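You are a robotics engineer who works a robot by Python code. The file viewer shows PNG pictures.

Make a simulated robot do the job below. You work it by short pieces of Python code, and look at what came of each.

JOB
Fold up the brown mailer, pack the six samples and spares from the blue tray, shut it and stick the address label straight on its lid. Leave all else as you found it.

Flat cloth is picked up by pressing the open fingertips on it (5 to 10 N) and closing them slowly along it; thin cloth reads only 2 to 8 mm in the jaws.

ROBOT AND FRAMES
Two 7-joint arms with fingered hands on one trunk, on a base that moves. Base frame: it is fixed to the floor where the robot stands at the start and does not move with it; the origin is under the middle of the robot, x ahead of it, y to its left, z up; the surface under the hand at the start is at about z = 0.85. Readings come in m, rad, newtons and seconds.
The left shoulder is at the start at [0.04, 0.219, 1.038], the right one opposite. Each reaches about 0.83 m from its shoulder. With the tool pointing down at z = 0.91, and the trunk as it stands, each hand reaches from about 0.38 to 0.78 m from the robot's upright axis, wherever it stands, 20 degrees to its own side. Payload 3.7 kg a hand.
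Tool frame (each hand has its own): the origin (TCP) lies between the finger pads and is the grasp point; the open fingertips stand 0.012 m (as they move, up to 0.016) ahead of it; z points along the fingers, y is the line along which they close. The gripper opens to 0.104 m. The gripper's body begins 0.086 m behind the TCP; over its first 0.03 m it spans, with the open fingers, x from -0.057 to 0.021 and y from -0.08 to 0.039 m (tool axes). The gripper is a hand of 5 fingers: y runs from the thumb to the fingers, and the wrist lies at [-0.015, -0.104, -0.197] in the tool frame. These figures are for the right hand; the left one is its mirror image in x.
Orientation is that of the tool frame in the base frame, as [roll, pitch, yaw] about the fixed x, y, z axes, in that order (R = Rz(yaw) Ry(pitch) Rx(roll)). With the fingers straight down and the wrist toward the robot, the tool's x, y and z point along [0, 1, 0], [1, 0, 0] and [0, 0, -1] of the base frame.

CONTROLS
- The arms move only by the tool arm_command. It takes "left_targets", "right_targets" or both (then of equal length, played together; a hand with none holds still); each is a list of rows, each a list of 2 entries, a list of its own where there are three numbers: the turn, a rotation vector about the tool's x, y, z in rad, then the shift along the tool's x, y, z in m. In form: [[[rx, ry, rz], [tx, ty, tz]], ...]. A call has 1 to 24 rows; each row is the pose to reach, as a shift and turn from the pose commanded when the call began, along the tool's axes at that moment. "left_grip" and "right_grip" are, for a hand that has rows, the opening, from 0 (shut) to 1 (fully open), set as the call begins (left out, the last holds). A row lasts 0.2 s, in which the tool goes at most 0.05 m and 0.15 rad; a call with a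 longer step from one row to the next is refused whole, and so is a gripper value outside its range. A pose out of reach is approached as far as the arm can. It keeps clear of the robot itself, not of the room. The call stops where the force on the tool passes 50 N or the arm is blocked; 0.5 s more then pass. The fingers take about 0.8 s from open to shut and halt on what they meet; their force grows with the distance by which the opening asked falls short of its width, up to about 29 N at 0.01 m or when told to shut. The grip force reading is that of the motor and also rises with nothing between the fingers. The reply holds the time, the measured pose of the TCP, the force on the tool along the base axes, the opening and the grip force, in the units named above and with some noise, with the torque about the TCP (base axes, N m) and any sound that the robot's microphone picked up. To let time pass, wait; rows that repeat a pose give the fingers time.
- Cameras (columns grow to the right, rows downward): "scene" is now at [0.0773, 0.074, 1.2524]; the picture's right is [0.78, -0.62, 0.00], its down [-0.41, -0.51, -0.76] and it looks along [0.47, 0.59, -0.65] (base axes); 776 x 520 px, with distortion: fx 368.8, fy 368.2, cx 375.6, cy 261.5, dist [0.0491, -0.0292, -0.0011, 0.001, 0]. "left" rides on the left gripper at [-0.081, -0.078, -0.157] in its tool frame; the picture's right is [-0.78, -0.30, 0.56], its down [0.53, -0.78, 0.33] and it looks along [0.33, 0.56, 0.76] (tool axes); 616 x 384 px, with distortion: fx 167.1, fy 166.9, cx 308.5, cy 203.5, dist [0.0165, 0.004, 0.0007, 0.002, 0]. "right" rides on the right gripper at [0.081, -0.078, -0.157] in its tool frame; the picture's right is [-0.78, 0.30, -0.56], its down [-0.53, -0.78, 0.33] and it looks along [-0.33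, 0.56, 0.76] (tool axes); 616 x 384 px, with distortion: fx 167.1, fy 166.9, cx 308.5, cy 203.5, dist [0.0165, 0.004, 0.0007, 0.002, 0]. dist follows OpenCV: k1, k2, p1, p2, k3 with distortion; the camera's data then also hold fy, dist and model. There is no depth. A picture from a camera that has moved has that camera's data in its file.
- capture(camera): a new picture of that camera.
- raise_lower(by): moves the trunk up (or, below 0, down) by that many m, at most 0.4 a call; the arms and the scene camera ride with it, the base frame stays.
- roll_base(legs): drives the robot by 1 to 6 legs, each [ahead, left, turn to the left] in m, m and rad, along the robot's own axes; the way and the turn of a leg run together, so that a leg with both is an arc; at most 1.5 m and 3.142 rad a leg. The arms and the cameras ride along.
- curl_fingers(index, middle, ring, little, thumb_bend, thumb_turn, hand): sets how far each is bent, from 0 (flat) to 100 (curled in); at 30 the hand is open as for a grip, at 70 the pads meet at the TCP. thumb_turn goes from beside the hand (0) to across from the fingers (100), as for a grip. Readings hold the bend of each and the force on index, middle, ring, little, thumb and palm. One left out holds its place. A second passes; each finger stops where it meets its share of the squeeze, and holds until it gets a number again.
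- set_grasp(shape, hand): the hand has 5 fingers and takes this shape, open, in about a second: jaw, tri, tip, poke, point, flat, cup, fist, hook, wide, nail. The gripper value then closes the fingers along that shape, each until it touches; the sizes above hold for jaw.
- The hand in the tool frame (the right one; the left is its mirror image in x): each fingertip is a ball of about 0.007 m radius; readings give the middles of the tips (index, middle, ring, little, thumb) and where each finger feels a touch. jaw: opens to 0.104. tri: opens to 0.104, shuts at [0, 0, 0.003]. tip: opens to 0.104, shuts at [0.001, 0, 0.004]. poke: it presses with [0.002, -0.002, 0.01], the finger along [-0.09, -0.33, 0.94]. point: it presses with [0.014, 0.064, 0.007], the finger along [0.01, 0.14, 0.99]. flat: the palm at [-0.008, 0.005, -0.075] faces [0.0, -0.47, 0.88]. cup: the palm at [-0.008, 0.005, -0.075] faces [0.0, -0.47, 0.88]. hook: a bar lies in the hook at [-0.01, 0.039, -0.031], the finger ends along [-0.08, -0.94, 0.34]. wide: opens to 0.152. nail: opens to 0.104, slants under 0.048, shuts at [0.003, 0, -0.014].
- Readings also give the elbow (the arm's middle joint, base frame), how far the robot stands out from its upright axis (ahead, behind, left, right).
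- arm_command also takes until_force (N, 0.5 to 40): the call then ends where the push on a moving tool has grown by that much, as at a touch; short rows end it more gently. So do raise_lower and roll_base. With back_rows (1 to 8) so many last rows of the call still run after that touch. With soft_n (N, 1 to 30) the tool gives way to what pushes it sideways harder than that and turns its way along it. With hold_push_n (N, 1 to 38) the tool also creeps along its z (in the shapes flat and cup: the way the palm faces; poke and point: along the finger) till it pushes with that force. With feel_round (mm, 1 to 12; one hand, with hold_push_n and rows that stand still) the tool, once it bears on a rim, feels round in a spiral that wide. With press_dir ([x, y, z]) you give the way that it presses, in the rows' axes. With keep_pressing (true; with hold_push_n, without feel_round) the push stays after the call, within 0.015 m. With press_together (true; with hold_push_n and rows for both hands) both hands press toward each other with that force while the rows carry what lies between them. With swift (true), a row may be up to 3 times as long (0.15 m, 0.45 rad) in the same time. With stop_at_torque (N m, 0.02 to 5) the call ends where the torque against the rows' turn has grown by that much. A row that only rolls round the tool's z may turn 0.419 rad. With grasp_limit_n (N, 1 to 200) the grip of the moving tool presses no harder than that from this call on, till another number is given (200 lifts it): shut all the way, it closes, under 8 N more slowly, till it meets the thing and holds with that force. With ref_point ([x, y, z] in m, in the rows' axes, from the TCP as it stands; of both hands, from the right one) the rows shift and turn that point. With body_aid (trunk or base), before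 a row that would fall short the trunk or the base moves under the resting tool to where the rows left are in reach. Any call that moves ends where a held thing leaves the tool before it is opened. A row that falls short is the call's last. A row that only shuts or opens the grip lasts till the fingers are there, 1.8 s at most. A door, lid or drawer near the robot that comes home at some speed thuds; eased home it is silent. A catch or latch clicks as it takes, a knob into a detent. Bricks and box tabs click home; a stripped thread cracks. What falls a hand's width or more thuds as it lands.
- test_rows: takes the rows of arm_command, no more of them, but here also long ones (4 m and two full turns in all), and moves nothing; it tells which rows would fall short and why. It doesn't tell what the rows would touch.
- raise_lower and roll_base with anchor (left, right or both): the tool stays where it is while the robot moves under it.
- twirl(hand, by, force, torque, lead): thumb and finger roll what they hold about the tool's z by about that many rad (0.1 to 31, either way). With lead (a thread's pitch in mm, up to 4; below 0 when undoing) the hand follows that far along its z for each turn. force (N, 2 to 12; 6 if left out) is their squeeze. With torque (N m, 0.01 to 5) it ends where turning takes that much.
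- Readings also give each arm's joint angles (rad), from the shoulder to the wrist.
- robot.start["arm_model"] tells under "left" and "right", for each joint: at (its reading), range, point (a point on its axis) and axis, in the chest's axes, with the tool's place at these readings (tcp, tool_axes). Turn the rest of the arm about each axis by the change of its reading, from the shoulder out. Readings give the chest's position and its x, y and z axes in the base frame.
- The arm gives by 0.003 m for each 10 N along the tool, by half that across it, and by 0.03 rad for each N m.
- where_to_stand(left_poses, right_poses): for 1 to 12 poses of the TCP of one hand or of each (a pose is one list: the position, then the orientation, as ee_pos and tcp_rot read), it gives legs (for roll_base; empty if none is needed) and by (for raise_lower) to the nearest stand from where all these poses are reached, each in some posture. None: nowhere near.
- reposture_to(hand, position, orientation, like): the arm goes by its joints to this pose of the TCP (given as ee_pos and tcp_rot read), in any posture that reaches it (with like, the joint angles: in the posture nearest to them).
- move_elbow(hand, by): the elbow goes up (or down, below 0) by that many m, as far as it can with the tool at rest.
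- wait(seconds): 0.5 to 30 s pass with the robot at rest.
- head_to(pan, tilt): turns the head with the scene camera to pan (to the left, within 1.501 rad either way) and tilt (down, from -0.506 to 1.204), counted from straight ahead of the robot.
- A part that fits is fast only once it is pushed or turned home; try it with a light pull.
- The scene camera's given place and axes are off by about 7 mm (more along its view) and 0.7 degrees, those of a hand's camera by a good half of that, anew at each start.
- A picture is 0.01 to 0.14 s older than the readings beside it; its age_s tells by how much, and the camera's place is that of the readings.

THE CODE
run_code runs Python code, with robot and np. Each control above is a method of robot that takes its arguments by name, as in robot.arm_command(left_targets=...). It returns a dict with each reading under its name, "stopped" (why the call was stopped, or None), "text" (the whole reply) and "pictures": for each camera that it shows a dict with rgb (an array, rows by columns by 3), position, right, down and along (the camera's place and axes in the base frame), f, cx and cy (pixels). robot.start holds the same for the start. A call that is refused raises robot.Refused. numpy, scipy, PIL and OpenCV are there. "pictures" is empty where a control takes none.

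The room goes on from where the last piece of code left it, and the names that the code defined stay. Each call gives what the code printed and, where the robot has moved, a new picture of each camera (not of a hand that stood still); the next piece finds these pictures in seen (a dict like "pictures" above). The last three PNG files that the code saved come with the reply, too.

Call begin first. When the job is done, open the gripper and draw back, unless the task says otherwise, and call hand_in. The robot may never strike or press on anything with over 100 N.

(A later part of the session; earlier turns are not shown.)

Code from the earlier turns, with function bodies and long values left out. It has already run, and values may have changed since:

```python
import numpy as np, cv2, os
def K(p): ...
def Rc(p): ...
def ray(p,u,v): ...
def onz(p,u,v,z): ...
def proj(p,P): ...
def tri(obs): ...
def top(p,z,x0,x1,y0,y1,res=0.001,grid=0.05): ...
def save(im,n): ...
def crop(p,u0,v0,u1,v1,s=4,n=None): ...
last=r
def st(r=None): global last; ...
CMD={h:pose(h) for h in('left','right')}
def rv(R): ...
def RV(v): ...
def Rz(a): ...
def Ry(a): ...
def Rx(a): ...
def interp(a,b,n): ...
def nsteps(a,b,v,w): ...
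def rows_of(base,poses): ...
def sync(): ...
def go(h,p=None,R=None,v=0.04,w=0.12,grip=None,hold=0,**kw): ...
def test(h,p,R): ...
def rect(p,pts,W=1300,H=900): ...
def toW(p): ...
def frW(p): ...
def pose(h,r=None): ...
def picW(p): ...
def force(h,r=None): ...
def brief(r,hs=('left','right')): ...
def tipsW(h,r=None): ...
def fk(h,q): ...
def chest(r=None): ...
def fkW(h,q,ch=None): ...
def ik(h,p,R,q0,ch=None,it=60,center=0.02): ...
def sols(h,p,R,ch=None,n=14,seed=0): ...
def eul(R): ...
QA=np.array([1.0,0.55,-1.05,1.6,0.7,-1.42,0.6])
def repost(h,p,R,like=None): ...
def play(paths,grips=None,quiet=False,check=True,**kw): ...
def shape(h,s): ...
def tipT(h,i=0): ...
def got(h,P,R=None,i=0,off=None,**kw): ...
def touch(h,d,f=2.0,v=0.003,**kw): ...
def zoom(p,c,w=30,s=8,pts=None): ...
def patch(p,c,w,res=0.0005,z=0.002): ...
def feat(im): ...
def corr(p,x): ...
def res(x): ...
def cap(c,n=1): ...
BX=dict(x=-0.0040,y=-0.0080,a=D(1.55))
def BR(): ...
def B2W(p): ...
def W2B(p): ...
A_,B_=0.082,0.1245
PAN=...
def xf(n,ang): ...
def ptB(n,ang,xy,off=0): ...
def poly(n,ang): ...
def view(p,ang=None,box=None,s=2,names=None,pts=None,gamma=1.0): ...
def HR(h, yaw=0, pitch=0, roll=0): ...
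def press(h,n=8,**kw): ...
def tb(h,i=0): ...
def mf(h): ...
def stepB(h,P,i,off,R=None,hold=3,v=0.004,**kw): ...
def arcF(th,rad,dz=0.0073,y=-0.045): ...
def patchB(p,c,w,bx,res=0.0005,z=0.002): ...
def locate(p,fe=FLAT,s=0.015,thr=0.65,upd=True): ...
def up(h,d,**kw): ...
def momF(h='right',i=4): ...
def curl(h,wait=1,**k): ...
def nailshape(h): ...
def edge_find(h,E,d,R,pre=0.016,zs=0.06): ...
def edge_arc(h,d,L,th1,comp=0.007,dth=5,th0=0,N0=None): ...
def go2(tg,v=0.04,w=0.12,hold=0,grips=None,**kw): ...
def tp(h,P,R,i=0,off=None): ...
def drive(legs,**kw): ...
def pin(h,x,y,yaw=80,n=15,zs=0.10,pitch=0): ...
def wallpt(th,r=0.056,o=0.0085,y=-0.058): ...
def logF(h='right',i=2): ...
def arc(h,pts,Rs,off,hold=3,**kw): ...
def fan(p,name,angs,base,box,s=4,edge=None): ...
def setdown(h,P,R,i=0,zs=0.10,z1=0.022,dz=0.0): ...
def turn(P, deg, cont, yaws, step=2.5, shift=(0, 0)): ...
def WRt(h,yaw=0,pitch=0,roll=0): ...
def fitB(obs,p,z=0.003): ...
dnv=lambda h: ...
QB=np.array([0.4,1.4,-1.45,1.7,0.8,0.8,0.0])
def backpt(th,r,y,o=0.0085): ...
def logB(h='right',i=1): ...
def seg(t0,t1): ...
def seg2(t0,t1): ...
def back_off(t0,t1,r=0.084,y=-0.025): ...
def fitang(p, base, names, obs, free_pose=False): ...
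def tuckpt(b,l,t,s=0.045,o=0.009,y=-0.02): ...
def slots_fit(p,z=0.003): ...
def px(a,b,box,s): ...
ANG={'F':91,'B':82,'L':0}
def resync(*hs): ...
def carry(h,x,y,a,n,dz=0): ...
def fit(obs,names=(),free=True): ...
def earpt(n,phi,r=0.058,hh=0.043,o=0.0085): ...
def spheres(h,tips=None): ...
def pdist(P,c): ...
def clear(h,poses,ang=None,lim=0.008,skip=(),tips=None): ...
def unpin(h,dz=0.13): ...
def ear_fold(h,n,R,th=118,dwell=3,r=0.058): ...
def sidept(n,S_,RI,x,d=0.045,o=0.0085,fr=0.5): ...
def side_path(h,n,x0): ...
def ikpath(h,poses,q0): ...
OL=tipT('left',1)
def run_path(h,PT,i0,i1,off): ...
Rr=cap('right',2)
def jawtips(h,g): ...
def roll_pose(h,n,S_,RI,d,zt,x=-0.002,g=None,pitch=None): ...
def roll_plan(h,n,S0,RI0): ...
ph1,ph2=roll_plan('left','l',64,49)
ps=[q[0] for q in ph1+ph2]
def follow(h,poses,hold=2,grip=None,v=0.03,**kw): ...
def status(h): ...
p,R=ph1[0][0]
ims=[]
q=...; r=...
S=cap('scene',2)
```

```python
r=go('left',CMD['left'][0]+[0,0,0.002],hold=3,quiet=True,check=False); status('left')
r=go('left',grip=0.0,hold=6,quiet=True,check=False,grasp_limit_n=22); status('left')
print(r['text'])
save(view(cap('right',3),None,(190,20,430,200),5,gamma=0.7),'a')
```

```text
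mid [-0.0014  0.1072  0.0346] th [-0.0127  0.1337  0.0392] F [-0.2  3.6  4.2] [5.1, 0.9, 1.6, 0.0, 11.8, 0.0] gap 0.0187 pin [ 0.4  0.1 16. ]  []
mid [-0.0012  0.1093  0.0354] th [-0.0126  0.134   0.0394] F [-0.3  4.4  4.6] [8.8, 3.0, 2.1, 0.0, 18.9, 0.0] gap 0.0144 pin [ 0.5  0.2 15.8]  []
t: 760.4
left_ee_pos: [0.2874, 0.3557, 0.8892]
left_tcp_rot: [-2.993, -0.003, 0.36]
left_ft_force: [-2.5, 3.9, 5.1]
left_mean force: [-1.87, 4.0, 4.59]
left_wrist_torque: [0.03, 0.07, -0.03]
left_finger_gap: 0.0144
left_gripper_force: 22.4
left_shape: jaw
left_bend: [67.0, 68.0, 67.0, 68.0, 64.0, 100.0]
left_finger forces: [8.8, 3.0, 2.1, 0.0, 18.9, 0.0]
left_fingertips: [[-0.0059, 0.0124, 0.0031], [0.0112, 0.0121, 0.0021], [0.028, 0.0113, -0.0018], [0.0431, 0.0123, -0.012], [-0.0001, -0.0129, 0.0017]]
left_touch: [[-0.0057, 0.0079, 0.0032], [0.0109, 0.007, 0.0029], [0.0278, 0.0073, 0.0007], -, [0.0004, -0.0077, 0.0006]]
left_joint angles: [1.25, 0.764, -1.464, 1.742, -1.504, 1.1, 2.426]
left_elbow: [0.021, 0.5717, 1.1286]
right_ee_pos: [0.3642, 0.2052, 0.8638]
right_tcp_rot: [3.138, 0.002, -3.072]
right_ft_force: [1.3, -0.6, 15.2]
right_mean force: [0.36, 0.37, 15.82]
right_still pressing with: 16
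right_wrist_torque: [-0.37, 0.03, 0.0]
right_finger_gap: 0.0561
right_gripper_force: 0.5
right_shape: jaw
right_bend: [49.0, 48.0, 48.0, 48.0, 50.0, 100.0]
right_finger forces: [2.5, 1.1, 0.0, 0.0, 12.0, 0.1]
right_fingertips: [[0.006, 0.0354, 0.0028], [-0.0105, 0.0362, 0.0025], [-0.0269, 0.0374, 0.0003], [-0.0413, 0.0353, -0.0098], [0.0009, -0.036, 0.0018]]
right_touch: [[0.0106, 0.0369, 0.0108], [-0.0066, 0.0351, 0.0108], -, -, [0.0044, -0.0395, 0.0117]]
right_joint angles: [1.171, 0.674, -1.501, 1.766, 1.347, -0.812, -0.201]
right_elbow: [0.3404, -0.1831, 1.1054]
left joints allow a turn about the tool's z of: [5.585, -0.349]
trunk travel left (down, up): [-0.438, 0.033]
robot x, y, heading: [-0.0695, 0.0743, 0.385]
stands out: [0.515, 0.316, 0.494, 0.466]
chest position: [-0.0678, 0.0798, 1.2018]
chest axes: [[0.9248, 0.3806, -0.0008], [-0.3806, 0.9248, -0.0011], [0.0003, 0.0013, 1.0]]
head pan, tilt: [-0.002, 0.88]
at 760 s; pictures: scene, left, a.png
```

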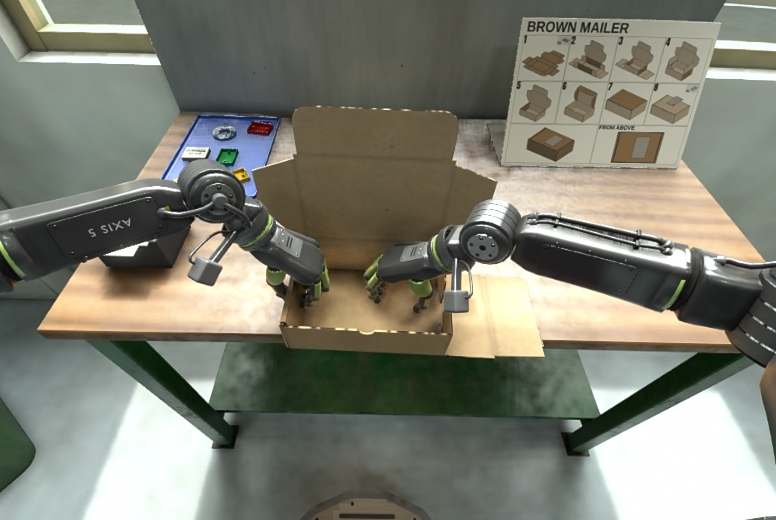

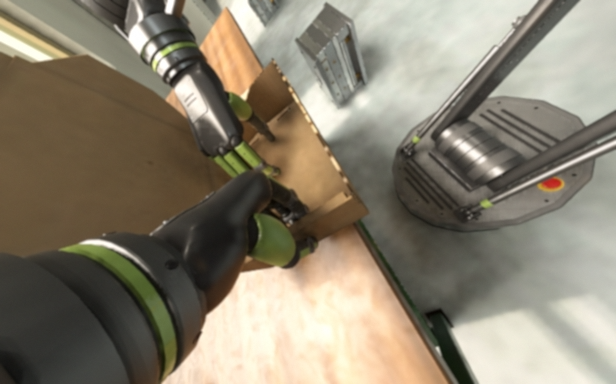

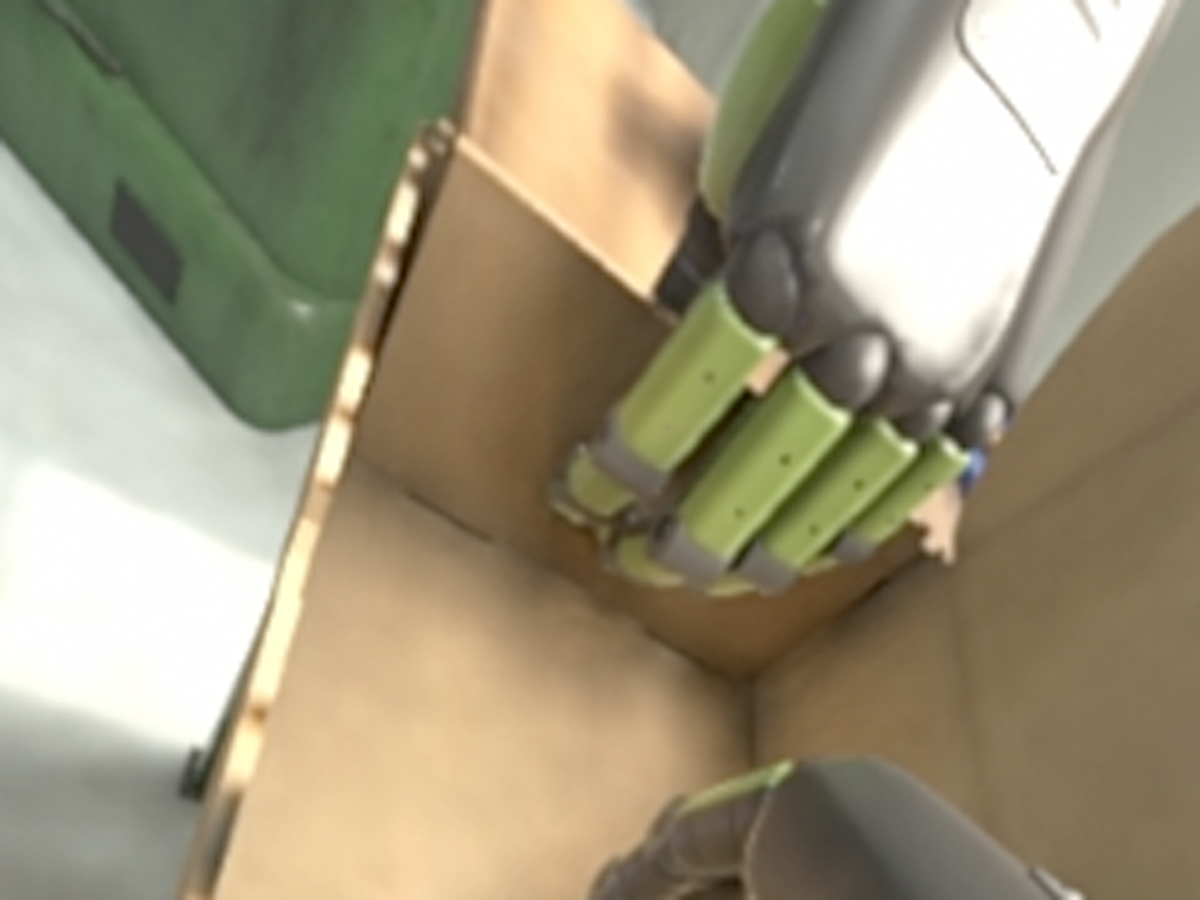

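```python
def sounds(r):
    ks=set(r.keys())-KEYS0
    return {k:r[k] for k in ks if 'touch' not in k and 'mean' not in k and 'joints allow' not in k and 'pressing' not in k}
KEYS0=set(robot.start.keys())
r=go('left',CMD['left'][0]+[0,0,0.002],hold=3,quiet=True,check=False); status('left'); print(sounds(r))
r=go('left',grip=0.0,hold=8,quiet=True,check=False,grasp_limit_n=200); status('left'); print(sounds(r),r['left_gripper_force'],r['left_touch'])
save(view(cap('right',3),None,(190,20,430,200),5,gamma=0.7),'a')
```

```text
mid [-0.0022  0.109   0.0345] th [-0.0136  0.1336  0.0387] F [0.4 3.6 1.3] [8.7, 3.0, 2.1, 0.0, 18.1, 0.0] gap 0.0143 pin [ 0.1  0.1 16.1]  []
{}
mid [-0.0022  0.109   0.0348] th [-0.014   0.1326  0.0382] F [0.9 3.8 2.1] [12.6, 5.1, 2.6, 0.0, 24.7, 0.1] gap 0.0118 pin [ 0.1 -0.1 15.9]  []
{} 29.4 [[-0.0057, 0.0072, 0.0053], [0.012, 0.0071, 0.0039], [0.0275, 0.0071, 0.0007], None, [0.0001, -0.0089, 0.0015]]
at 763 s; pictures: scene, a.png
```

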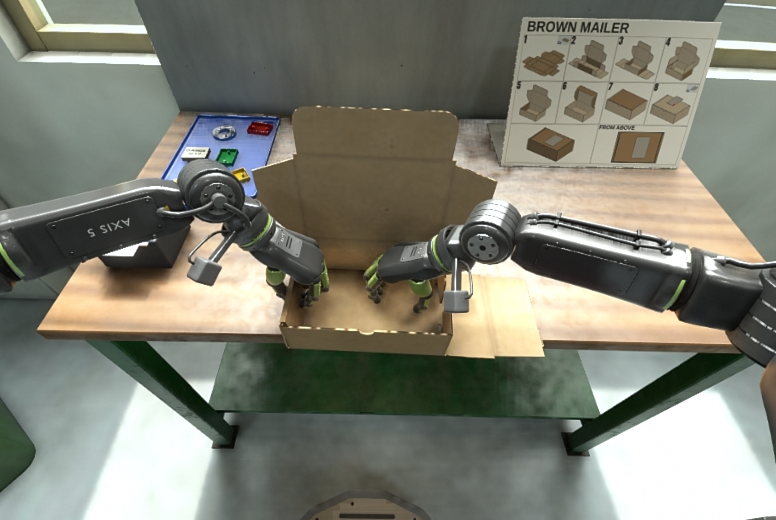

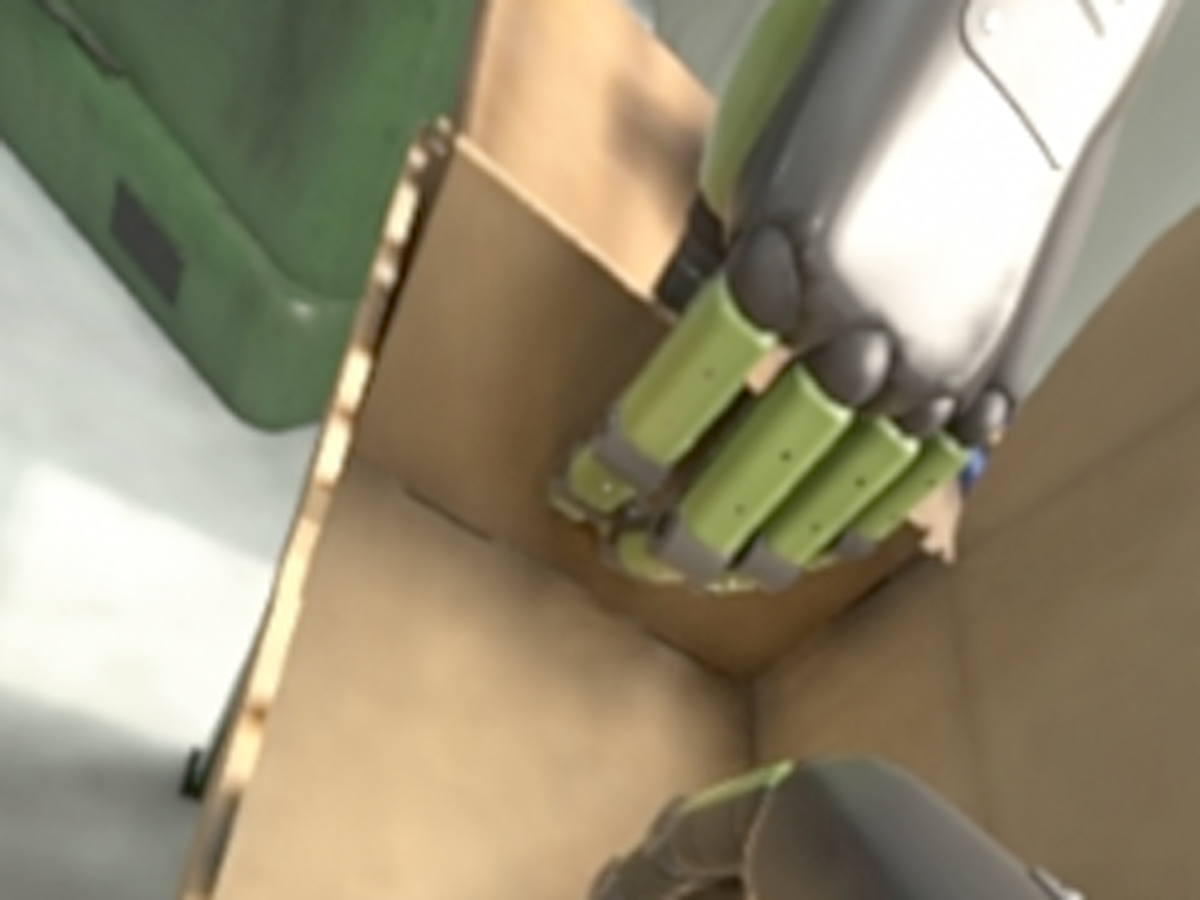

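```python
Rn=cap('right',4)
for uv in (px(405,490,(190,20),5),px(490,540,(190,20),5),px(750,680,(190,20),5),px(352,455,(190,20),5)): print(W2B(onz(Rn,*uv,0.003)))
print('before')
for uv in (px(480,452,(150,0),4),px(565,500,(150,0),4),px(670,566,(150,0),4),px(728,600,(150,0),4)): print(W2B(onz(Rr,*uv,0.003)))
a=patchB(Rr,(0,0.10),0.09,BX,res=0.0003,z=0.003); b=patchB(Rn,(0,0.10),0.09,BX,res=0.0003,z=0.003)
save((255*(np.hstack([a,b])/255.)**0.7).astype(np.uint8),'a')
```

```text
[-0.0566  0.1103  0.003 ]
[-0.0291  0.1102  0.003 ]
[0.078  0.1152 0.003 ]
[-0.0725  0.1117  0.003 ]
before
[-0.0593  0.1161  0.003 ]
[-0.0249  0.1173  0.003 ]
[0.0255 0.1152 0.003 ]
[0.0575 0.1152 0.003 ]
at 763 s; pictures: a.png
```

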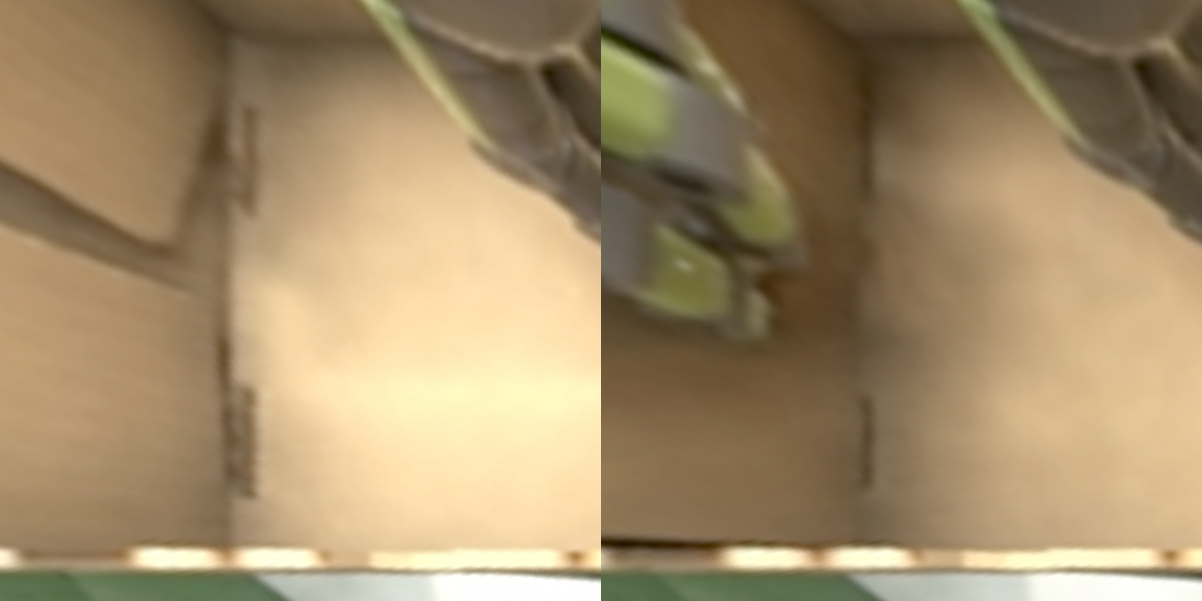

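```python
r=go('left',grip=0.26,hold=4,quiet=True,check=False); status('left')
dz=tb('left',1)[2]-0.0165
r=go('left',CMD['left'][0]+[0,0,-dz],v=0.004,hold=3,quiet=True,check=False); status('left')
r=go('left',grip=0.0,hold=8,quiet=True,check=False,grasp_limit_n=200); status('left'); print(sounds(r),r['left_gripper_force'],r['left_touch'])
Rn=cap('right',4)
b=patchB(Rn,(0,0.10),0.09,BX,res=0.0003,z=0.003)
save((255*(np.hstack([a,b])/255.)**0.7).astype(np.uint8),'a')
save(view(Rn,None,(190,20,430,200),5,gamma=0.7),'b')
```

```text
mid [-0.001   0.1008  0.0316] th [-0.0112  0.1428  0.0394] F [ 0.2 -0.7  0.6] [0.7, 0.7, 0.1, 0.0, 0.0, 0.0] gap 0.026 pin [ 0.2  1.  15.8]  []
mid [-0.0026  0.0987  0.0182] th [-0.0128  0.1407  0.026 ] F [-0.1 -0.8  0.4] [0.3, 0.5, 0.0, 0.0, 0.1, 0.0] gap 0.0258 pin [ 0.8  0.5 16. ]  []
mid [-0.      0.1146  0.02  ] th [-0.0121  0.1333  0.0222] F [ 0.9  4.  -0.1] [13.6, 2.1, 2.2, 0.0, 22.8, 0.1] gap 0.0106 pin [ 0.2 -0.7 16.3]  []
{} 29.2 [[-0.0069, 0.0058, 0.0042], [0.0108, 0.0047, 0.0016], [0.0265, 0.0049, 0.0001], None, [-0.0008, -0.0034, 0.001]]
at 771 s; pictures: scene, left, a.png, b.png
```

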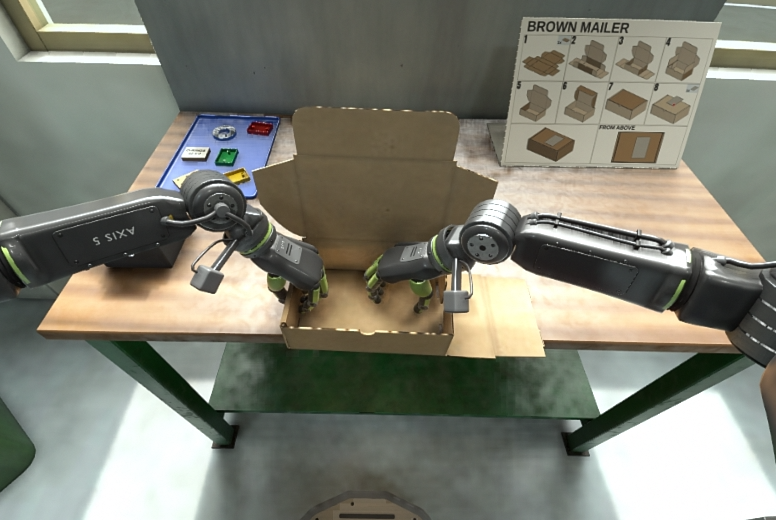

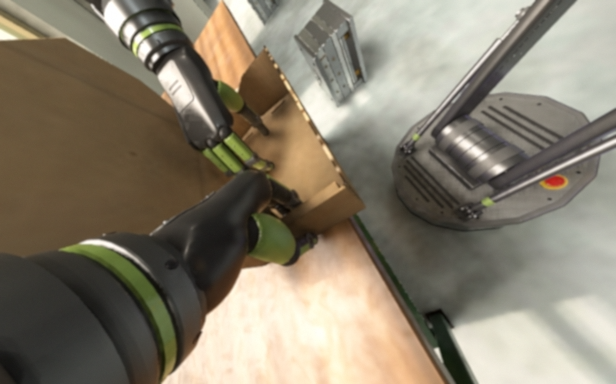

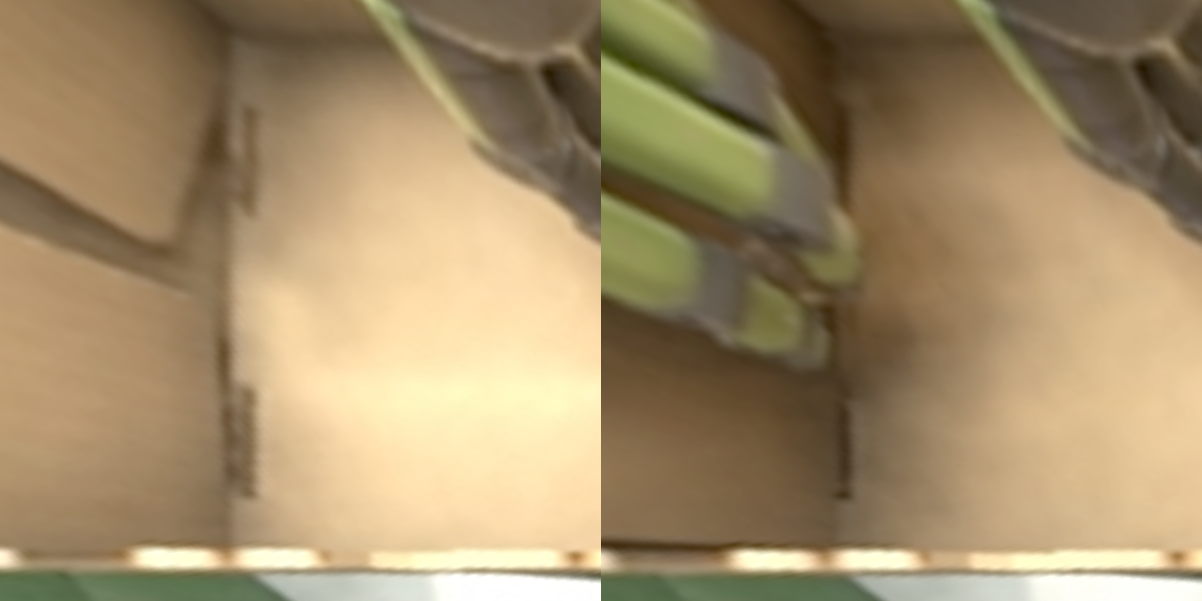

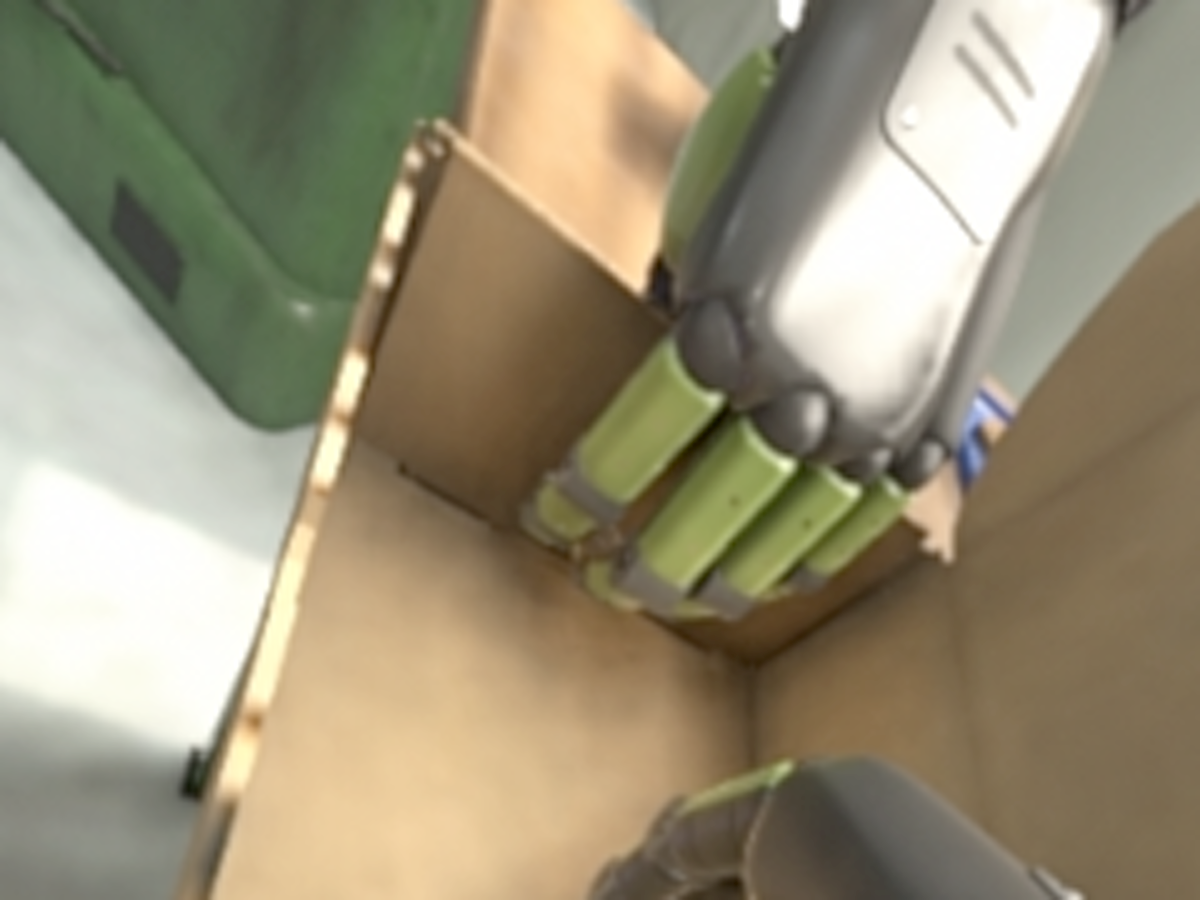

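```python
print(PAN)
print(KEYS0)
for k in ('Sl','Rl','Il'): ANG[k]=90
pr=cap('right',2); ps=cap('scene',2); pl=cap('left',2)
save(view(pr,None,s=2),'a'); save(view(ps,ANG,s=2),'b'); save(view(pl,None,s=2),'c')
```

```text
{'base': (None, None, None, [(-0.082, -0.1245), (0.082, -0.1245), (0.082, 0.1245), (-0.082, 0.1245)]), 'F': ('base', (-0.082, 0), (0, 1, 0), [(-0.082, -0.1225), (-0.158, -0.1225), (-0.158, 0.1225), (-0.082, 0.1225)]), 'B': ('base', (0.082, 0), (0, -1, 0), [(0.082, -0.1225), (0.157, -0.1225), (0.157, 0.1225), (0.082, 0.1225)]), 'L': ('B', (0.157, 0), (0, -1, 0), [(0.157, -0.114), (0.316, -0.114), (0.316, 0.114), (0.157, 0.114)]), 'T': ('L', (0.316, 0), (0, -1, 0), [(0.316, -0.109), (0.369, -0.109), (0.384, -0.095), (0.384, 0.095), (0.369, 0.109), (0.316, 0.109)]), 'Fel': ('F', (0, 0.1225), (1, 0, 0), [(-0.084, 0.1225), (-0.084, 0.199), (-0.14, 0.199), (-0.153, 0.174), (-0.156, 0.1225)]), 'Bel': ('B', (0, 0.1225), (1, 0, 0), [(0.084, 0.1225), (0.084, 0.199), (0.138, 0.199), (0.15100000000000002, 0.174), (0.154, 0.1225)]), 'Sl': ('base', (0, 0.1245), (1, 0, 0), [(-0.082, 0.1245), (-0.082, 0.1995), (0.082, 0.1995), (0.082, 0.1245)]), 'Rl': ('Sl', (0, 0.1995), (1, 0, 0), [(-0.078, 0.1995), (-0.078, 0.20750000000000002), (0.078, 0.20750000000000002), (0.078, 0.1995)]), 'Il': ('Rl', (0, 0.20750000000000002), (1, 0, 0), [(-0.078, 0.20750000000000002), (-0.077, 0.2795), (0.077, 0.2795), (0.078, 0.20750000000000002)]), 'Wl': ('L', (0, 0.114), (1, 0, 0), [(0.159, 0.114), (0.163, 0.13), (0.182, 0.155), (0.223, 0.18), (0.28400000000000003, 0.18), (0.307, 0.114)]), 'Fer': ('F', (0, -0.1225), (-1, 0, 0), [(-0.084, -0.1225), (-0.084, -0.199), (-0.14, -0.199), (-0.153, -0.174), (-0.156, -0.1225)]), 'Ber': ('B', (0, -0.1225), (-1, 0, 0), [(0.084, -0.1225), (0.084, -0.199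), (0.138, -0.199), (0.15100000000000002, -0.174), (0.154, -0.1225)]), 'Sr': ('base', (0, -0.1245), (-1, 0, 0), [(-0.082, -0.1245), (-0.082, -0.1995), (0.082, -0.1995), (0.082, -0.1245)]), 'Rr': ('Sr', (0, -0.1995), (-1, 0, 0), [(-0.078, -0.1995), (-0.078, -0.20750000000000002), (0.078, -0.20750000000000002), (0.078, -0.1995)]), 'Ir': ('Rr', (0, -0.20750000000000002), (-1, 0, 0), [(-0.078, -0.20750000000000002), (-0.077, -0.2795), (0.077, -0.2795), (0.078, -0.20750000000000002)]), 'Wr': ('L', (0, -0.114), (-1, 0, 0), [(0.159, -0.114), (0.163, -0.13), (0.182, -0.155), (0.223, -0.18), (0.28400000000000003, -0.18), (0.307, -0.114)])}
{'left_finger forces', 'right_wrist_torque', 'right_shape', 'left_wrist_torque', 'right_ee_pos', 'left_shape', 'left_gripper_force', 'robot x, y, heading', 'pictures', 'right_elbow', 't', 'stopped', 'left_finger_gap', 'right_tcp_rot', 'left_fingertips', 'right_fingertips', 'left_elbow', 'stands out', 'left_ee_pos', 'right_finger forces', 'right_finger_gap', 'left_joint angles', 'left_ft_force', 'right_joint angles', 'arm_model', 'chest axes', 'text', 'right_bend', 'trunk travel left (down, up)', 'chest position', 'left_tcp_rot', 'left_bend', 'head pan, tilt', 'right_gripper_force', 'right_ft_force'}
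at 771 s; pictures: a.png, b.png, c.png
```

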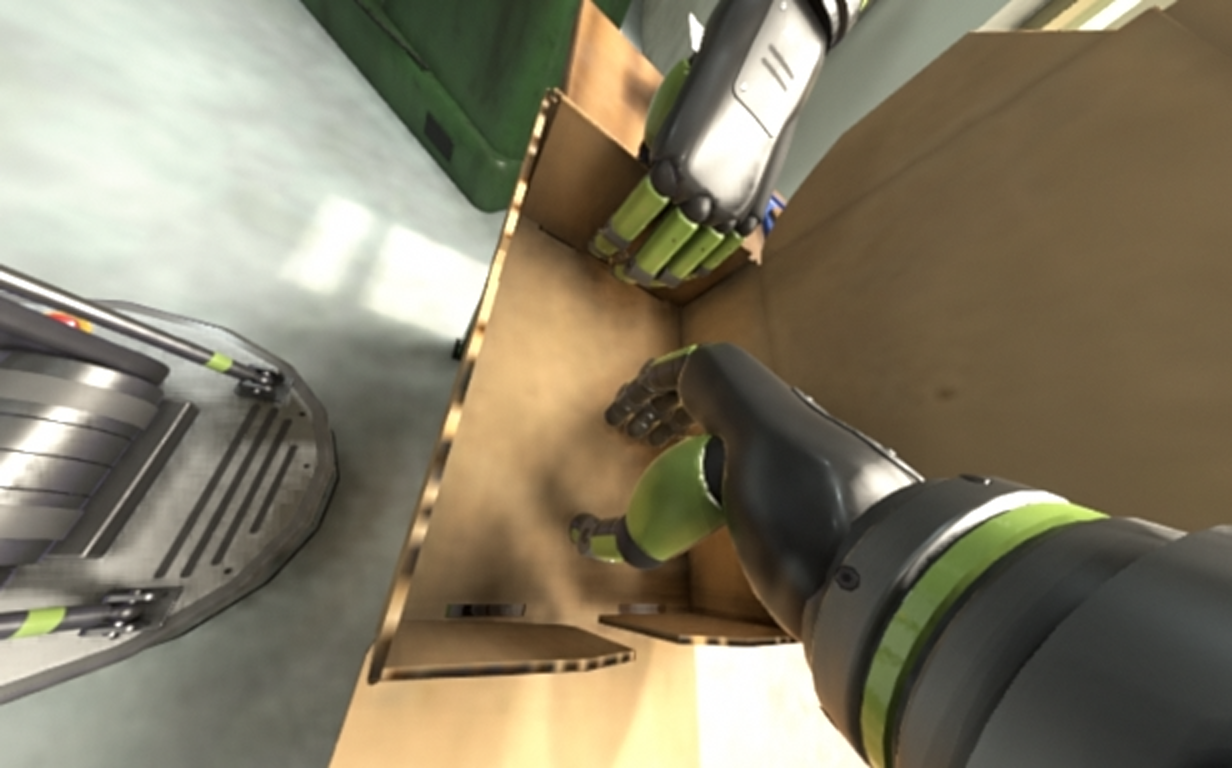

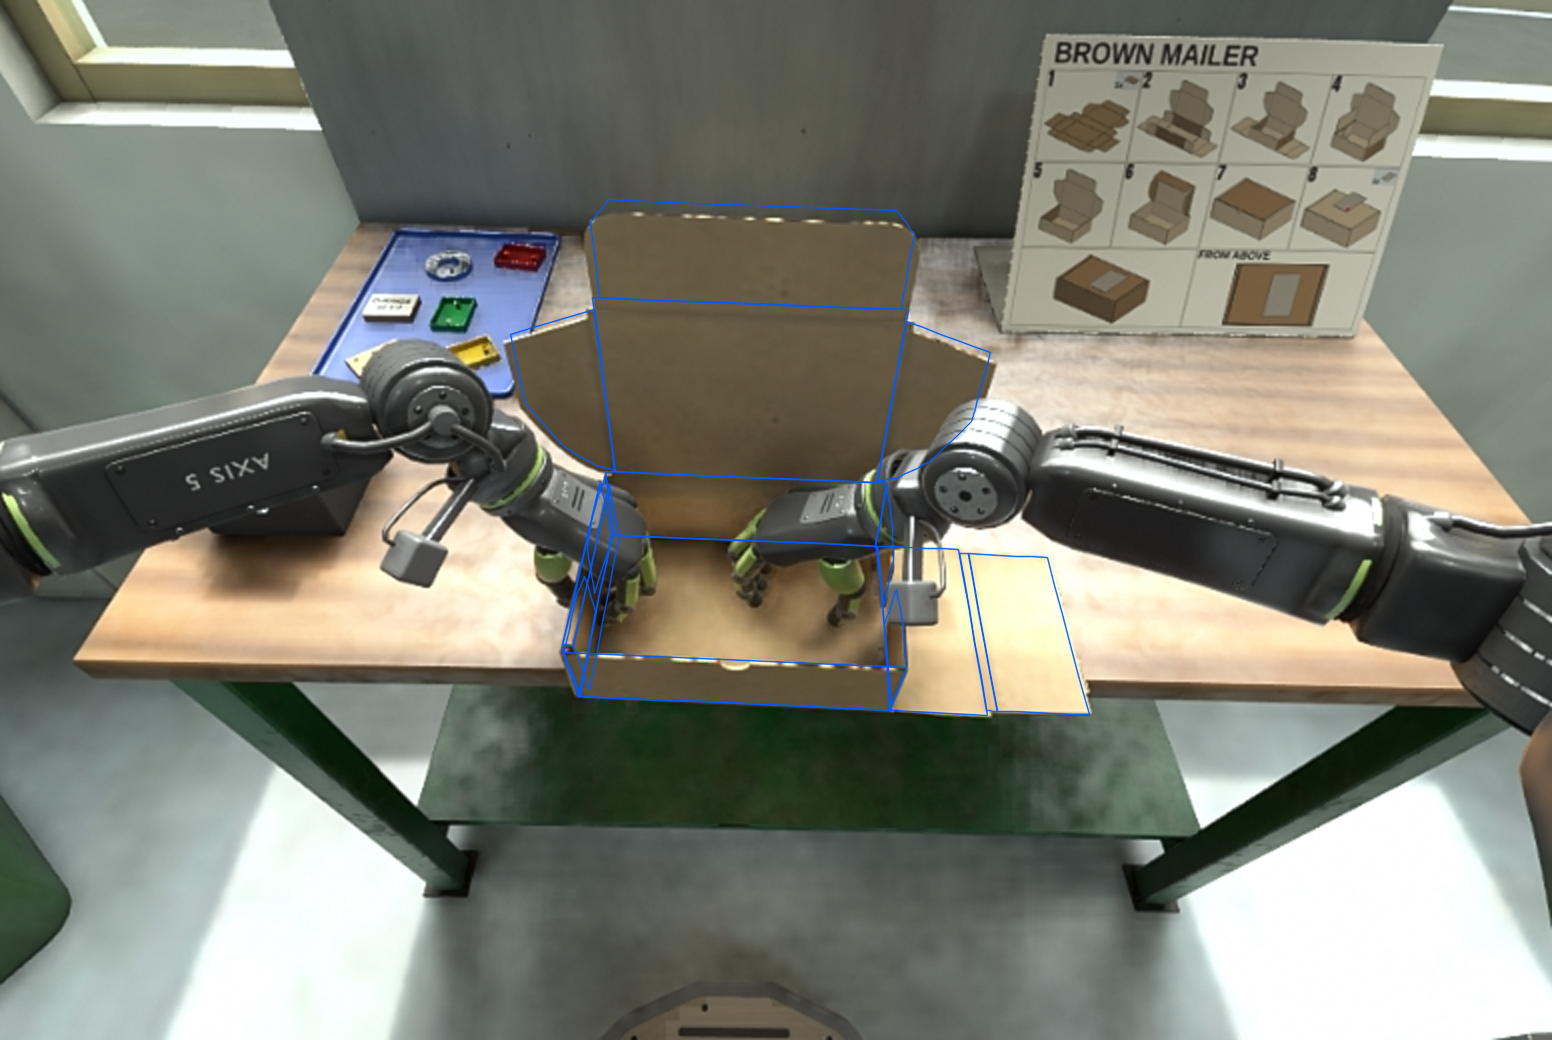

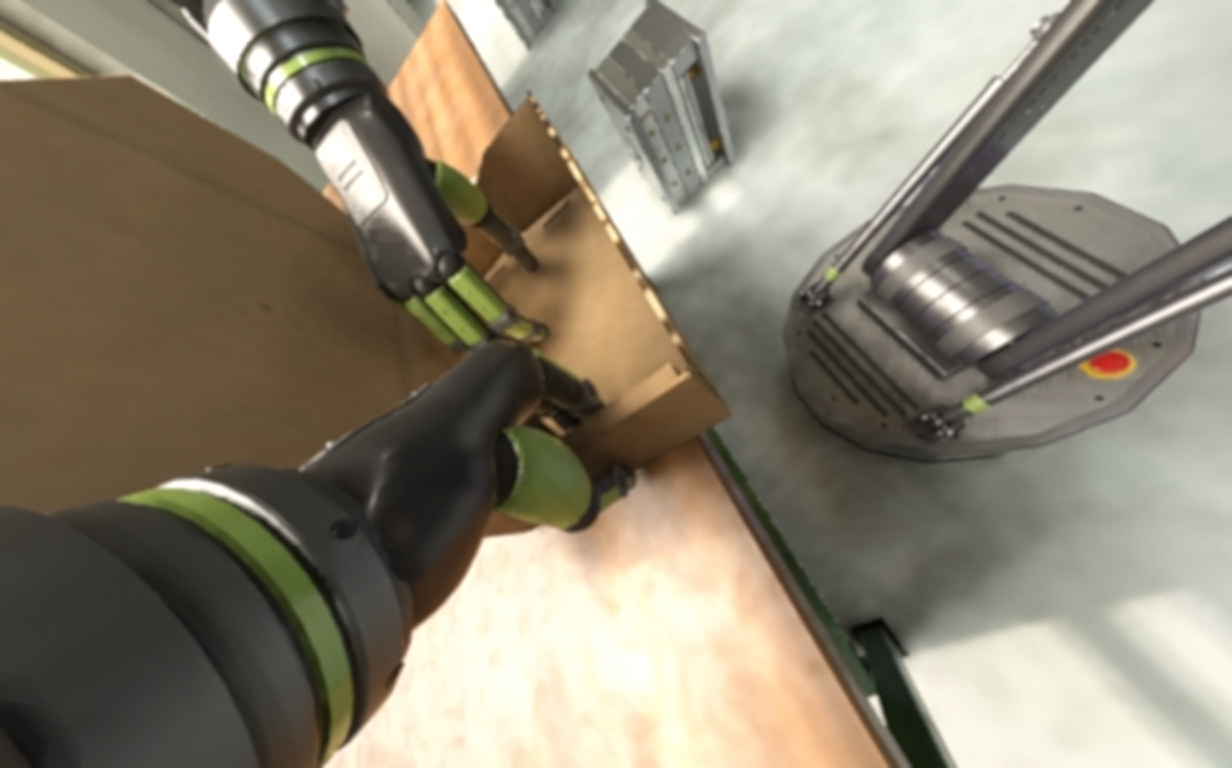

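```python
LOG=[]
def st(r=None):
    global last
    if r is not None:
        last=r
        ex={k:r[k] for k in set(r.keys())-KEYS0 if not any(w in k for w in('touch','mean','joints allow','pressing'))}
        if ex: LOG.append((r.get('t'),ex)); print('  !!',r.get('t'),ex)
    return last
go('left',grip=0.12,hold=4,quiet=True,grasp_limit_n=200); status('left')
pr=cap('right',2); save(view(pr,None,box=(240,30,400,180),s=6,gamma=0.7),'a')
go('left',grip=0.3,hold=4,quiet=True); status('left')
pr=cap('right',2); save(view(pr,None,box=(240,30,400,180),s=6,gamma=0.7),'b')
```

```text
mid [0.     0.1084 0.0186] th [-0.0109  0.135   0.0234] F [0.1 0.6 0.1] [1.3, 0.0, 1.3, 0.0, 2.2, 0.0] gap 0.0139 pin [ 0.3 -0.2 15.7]  []
mid [-0.0001  0.1025  0.0163] th [-0.0109  0.1488  0.0247] F [-0.1  0.2  0.1] [0.0, 0.0, 0.0, 0.0, 0.0, 0.1] gap 0.0299 pin [ 0.  -0.1 16. ]  []
at 775 s; pictures: scene, left, a.png, b.png
```

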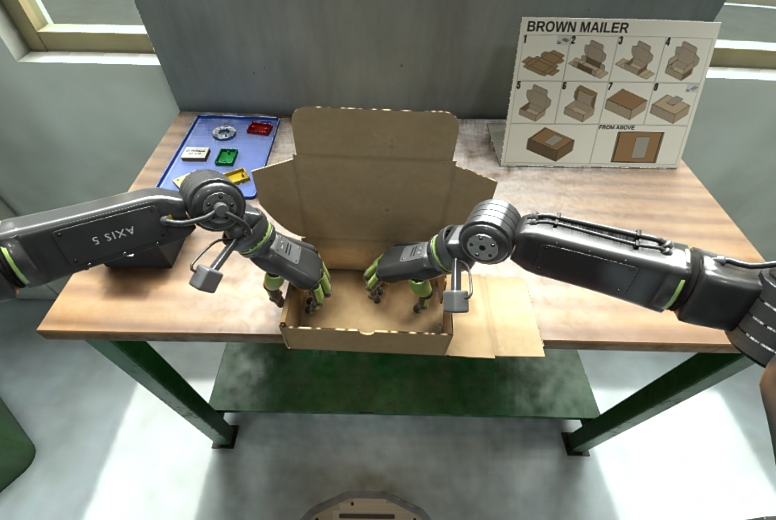

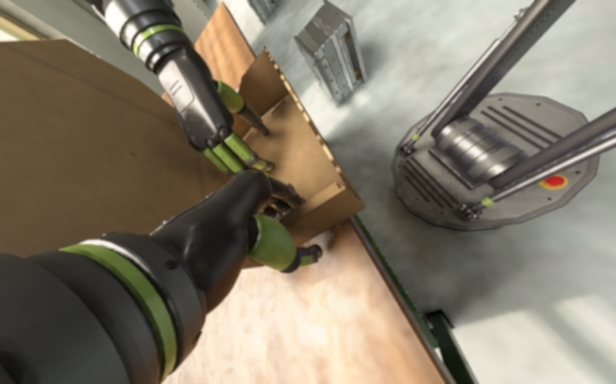

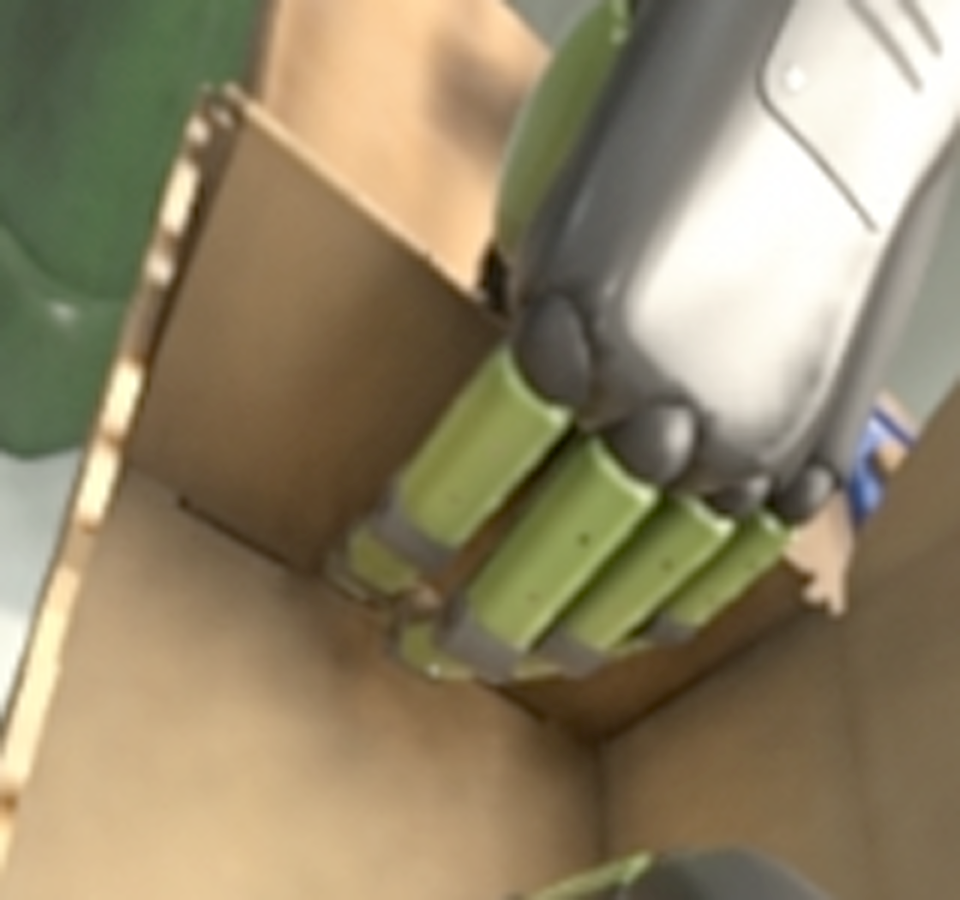

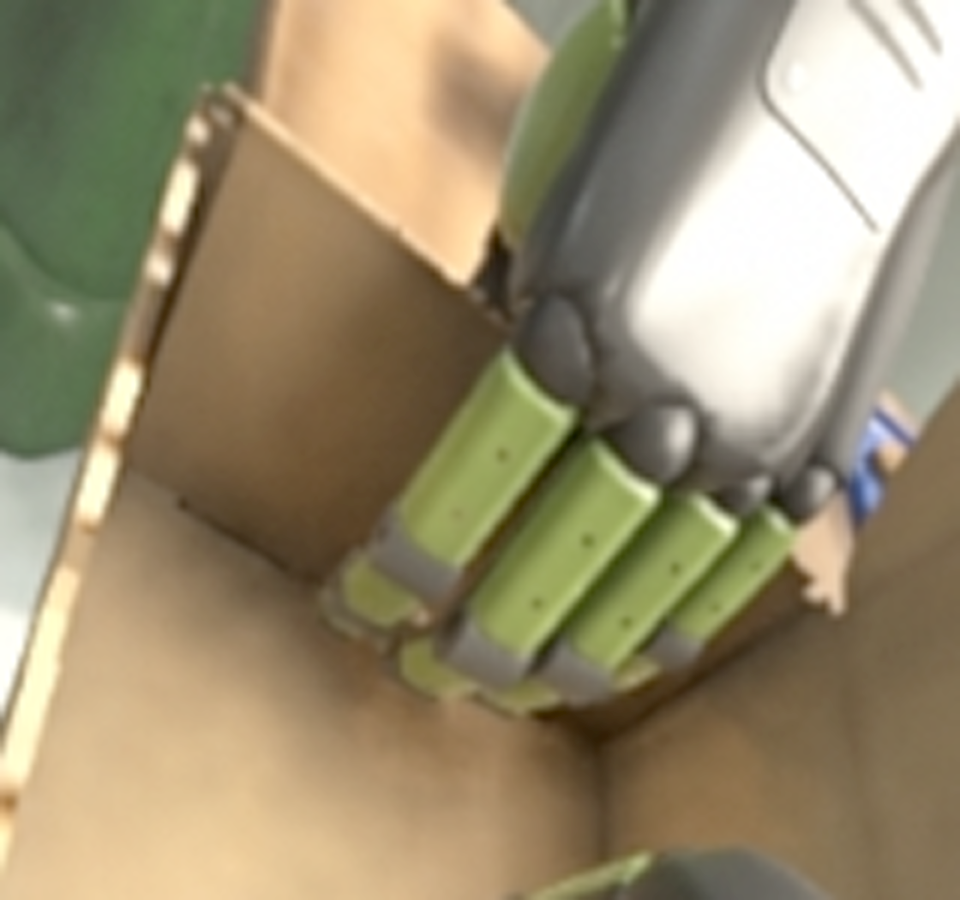

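```python
go('left',grip=0.45,hold=3,quiet=True)
up('left',0.10); status('left')
pr=cap('right',2); ps=cap('scene',2)
save(view(pr,None,box=(220,20,420,200),s=5,gamma=0.7),'a'); save(view(ps,ANG,box=(250,230,580,390),s=4),'b')
print(QA,QB,OL)
```

```text
mid [0.0003 0.0912 0.1182] th [-0.0114  0.1504  0.1281] F [-0.4  0.9  0.5] [0.0, 0.1, 0.1, 0.0, 0.0, 0.0] gap 0.0437 pin [ 0.   0.  15.9]  []
[ 1.    0.55 -1.05  1.6   0.7  -1.42  0.6 ] [ 0.4   1.4  -1.45  1.7   0.8   0.8   0.  ] [ 0.0117  0.1063 -0.0185]
at 777 s; pictures: scene, left, a.png, b.png
```

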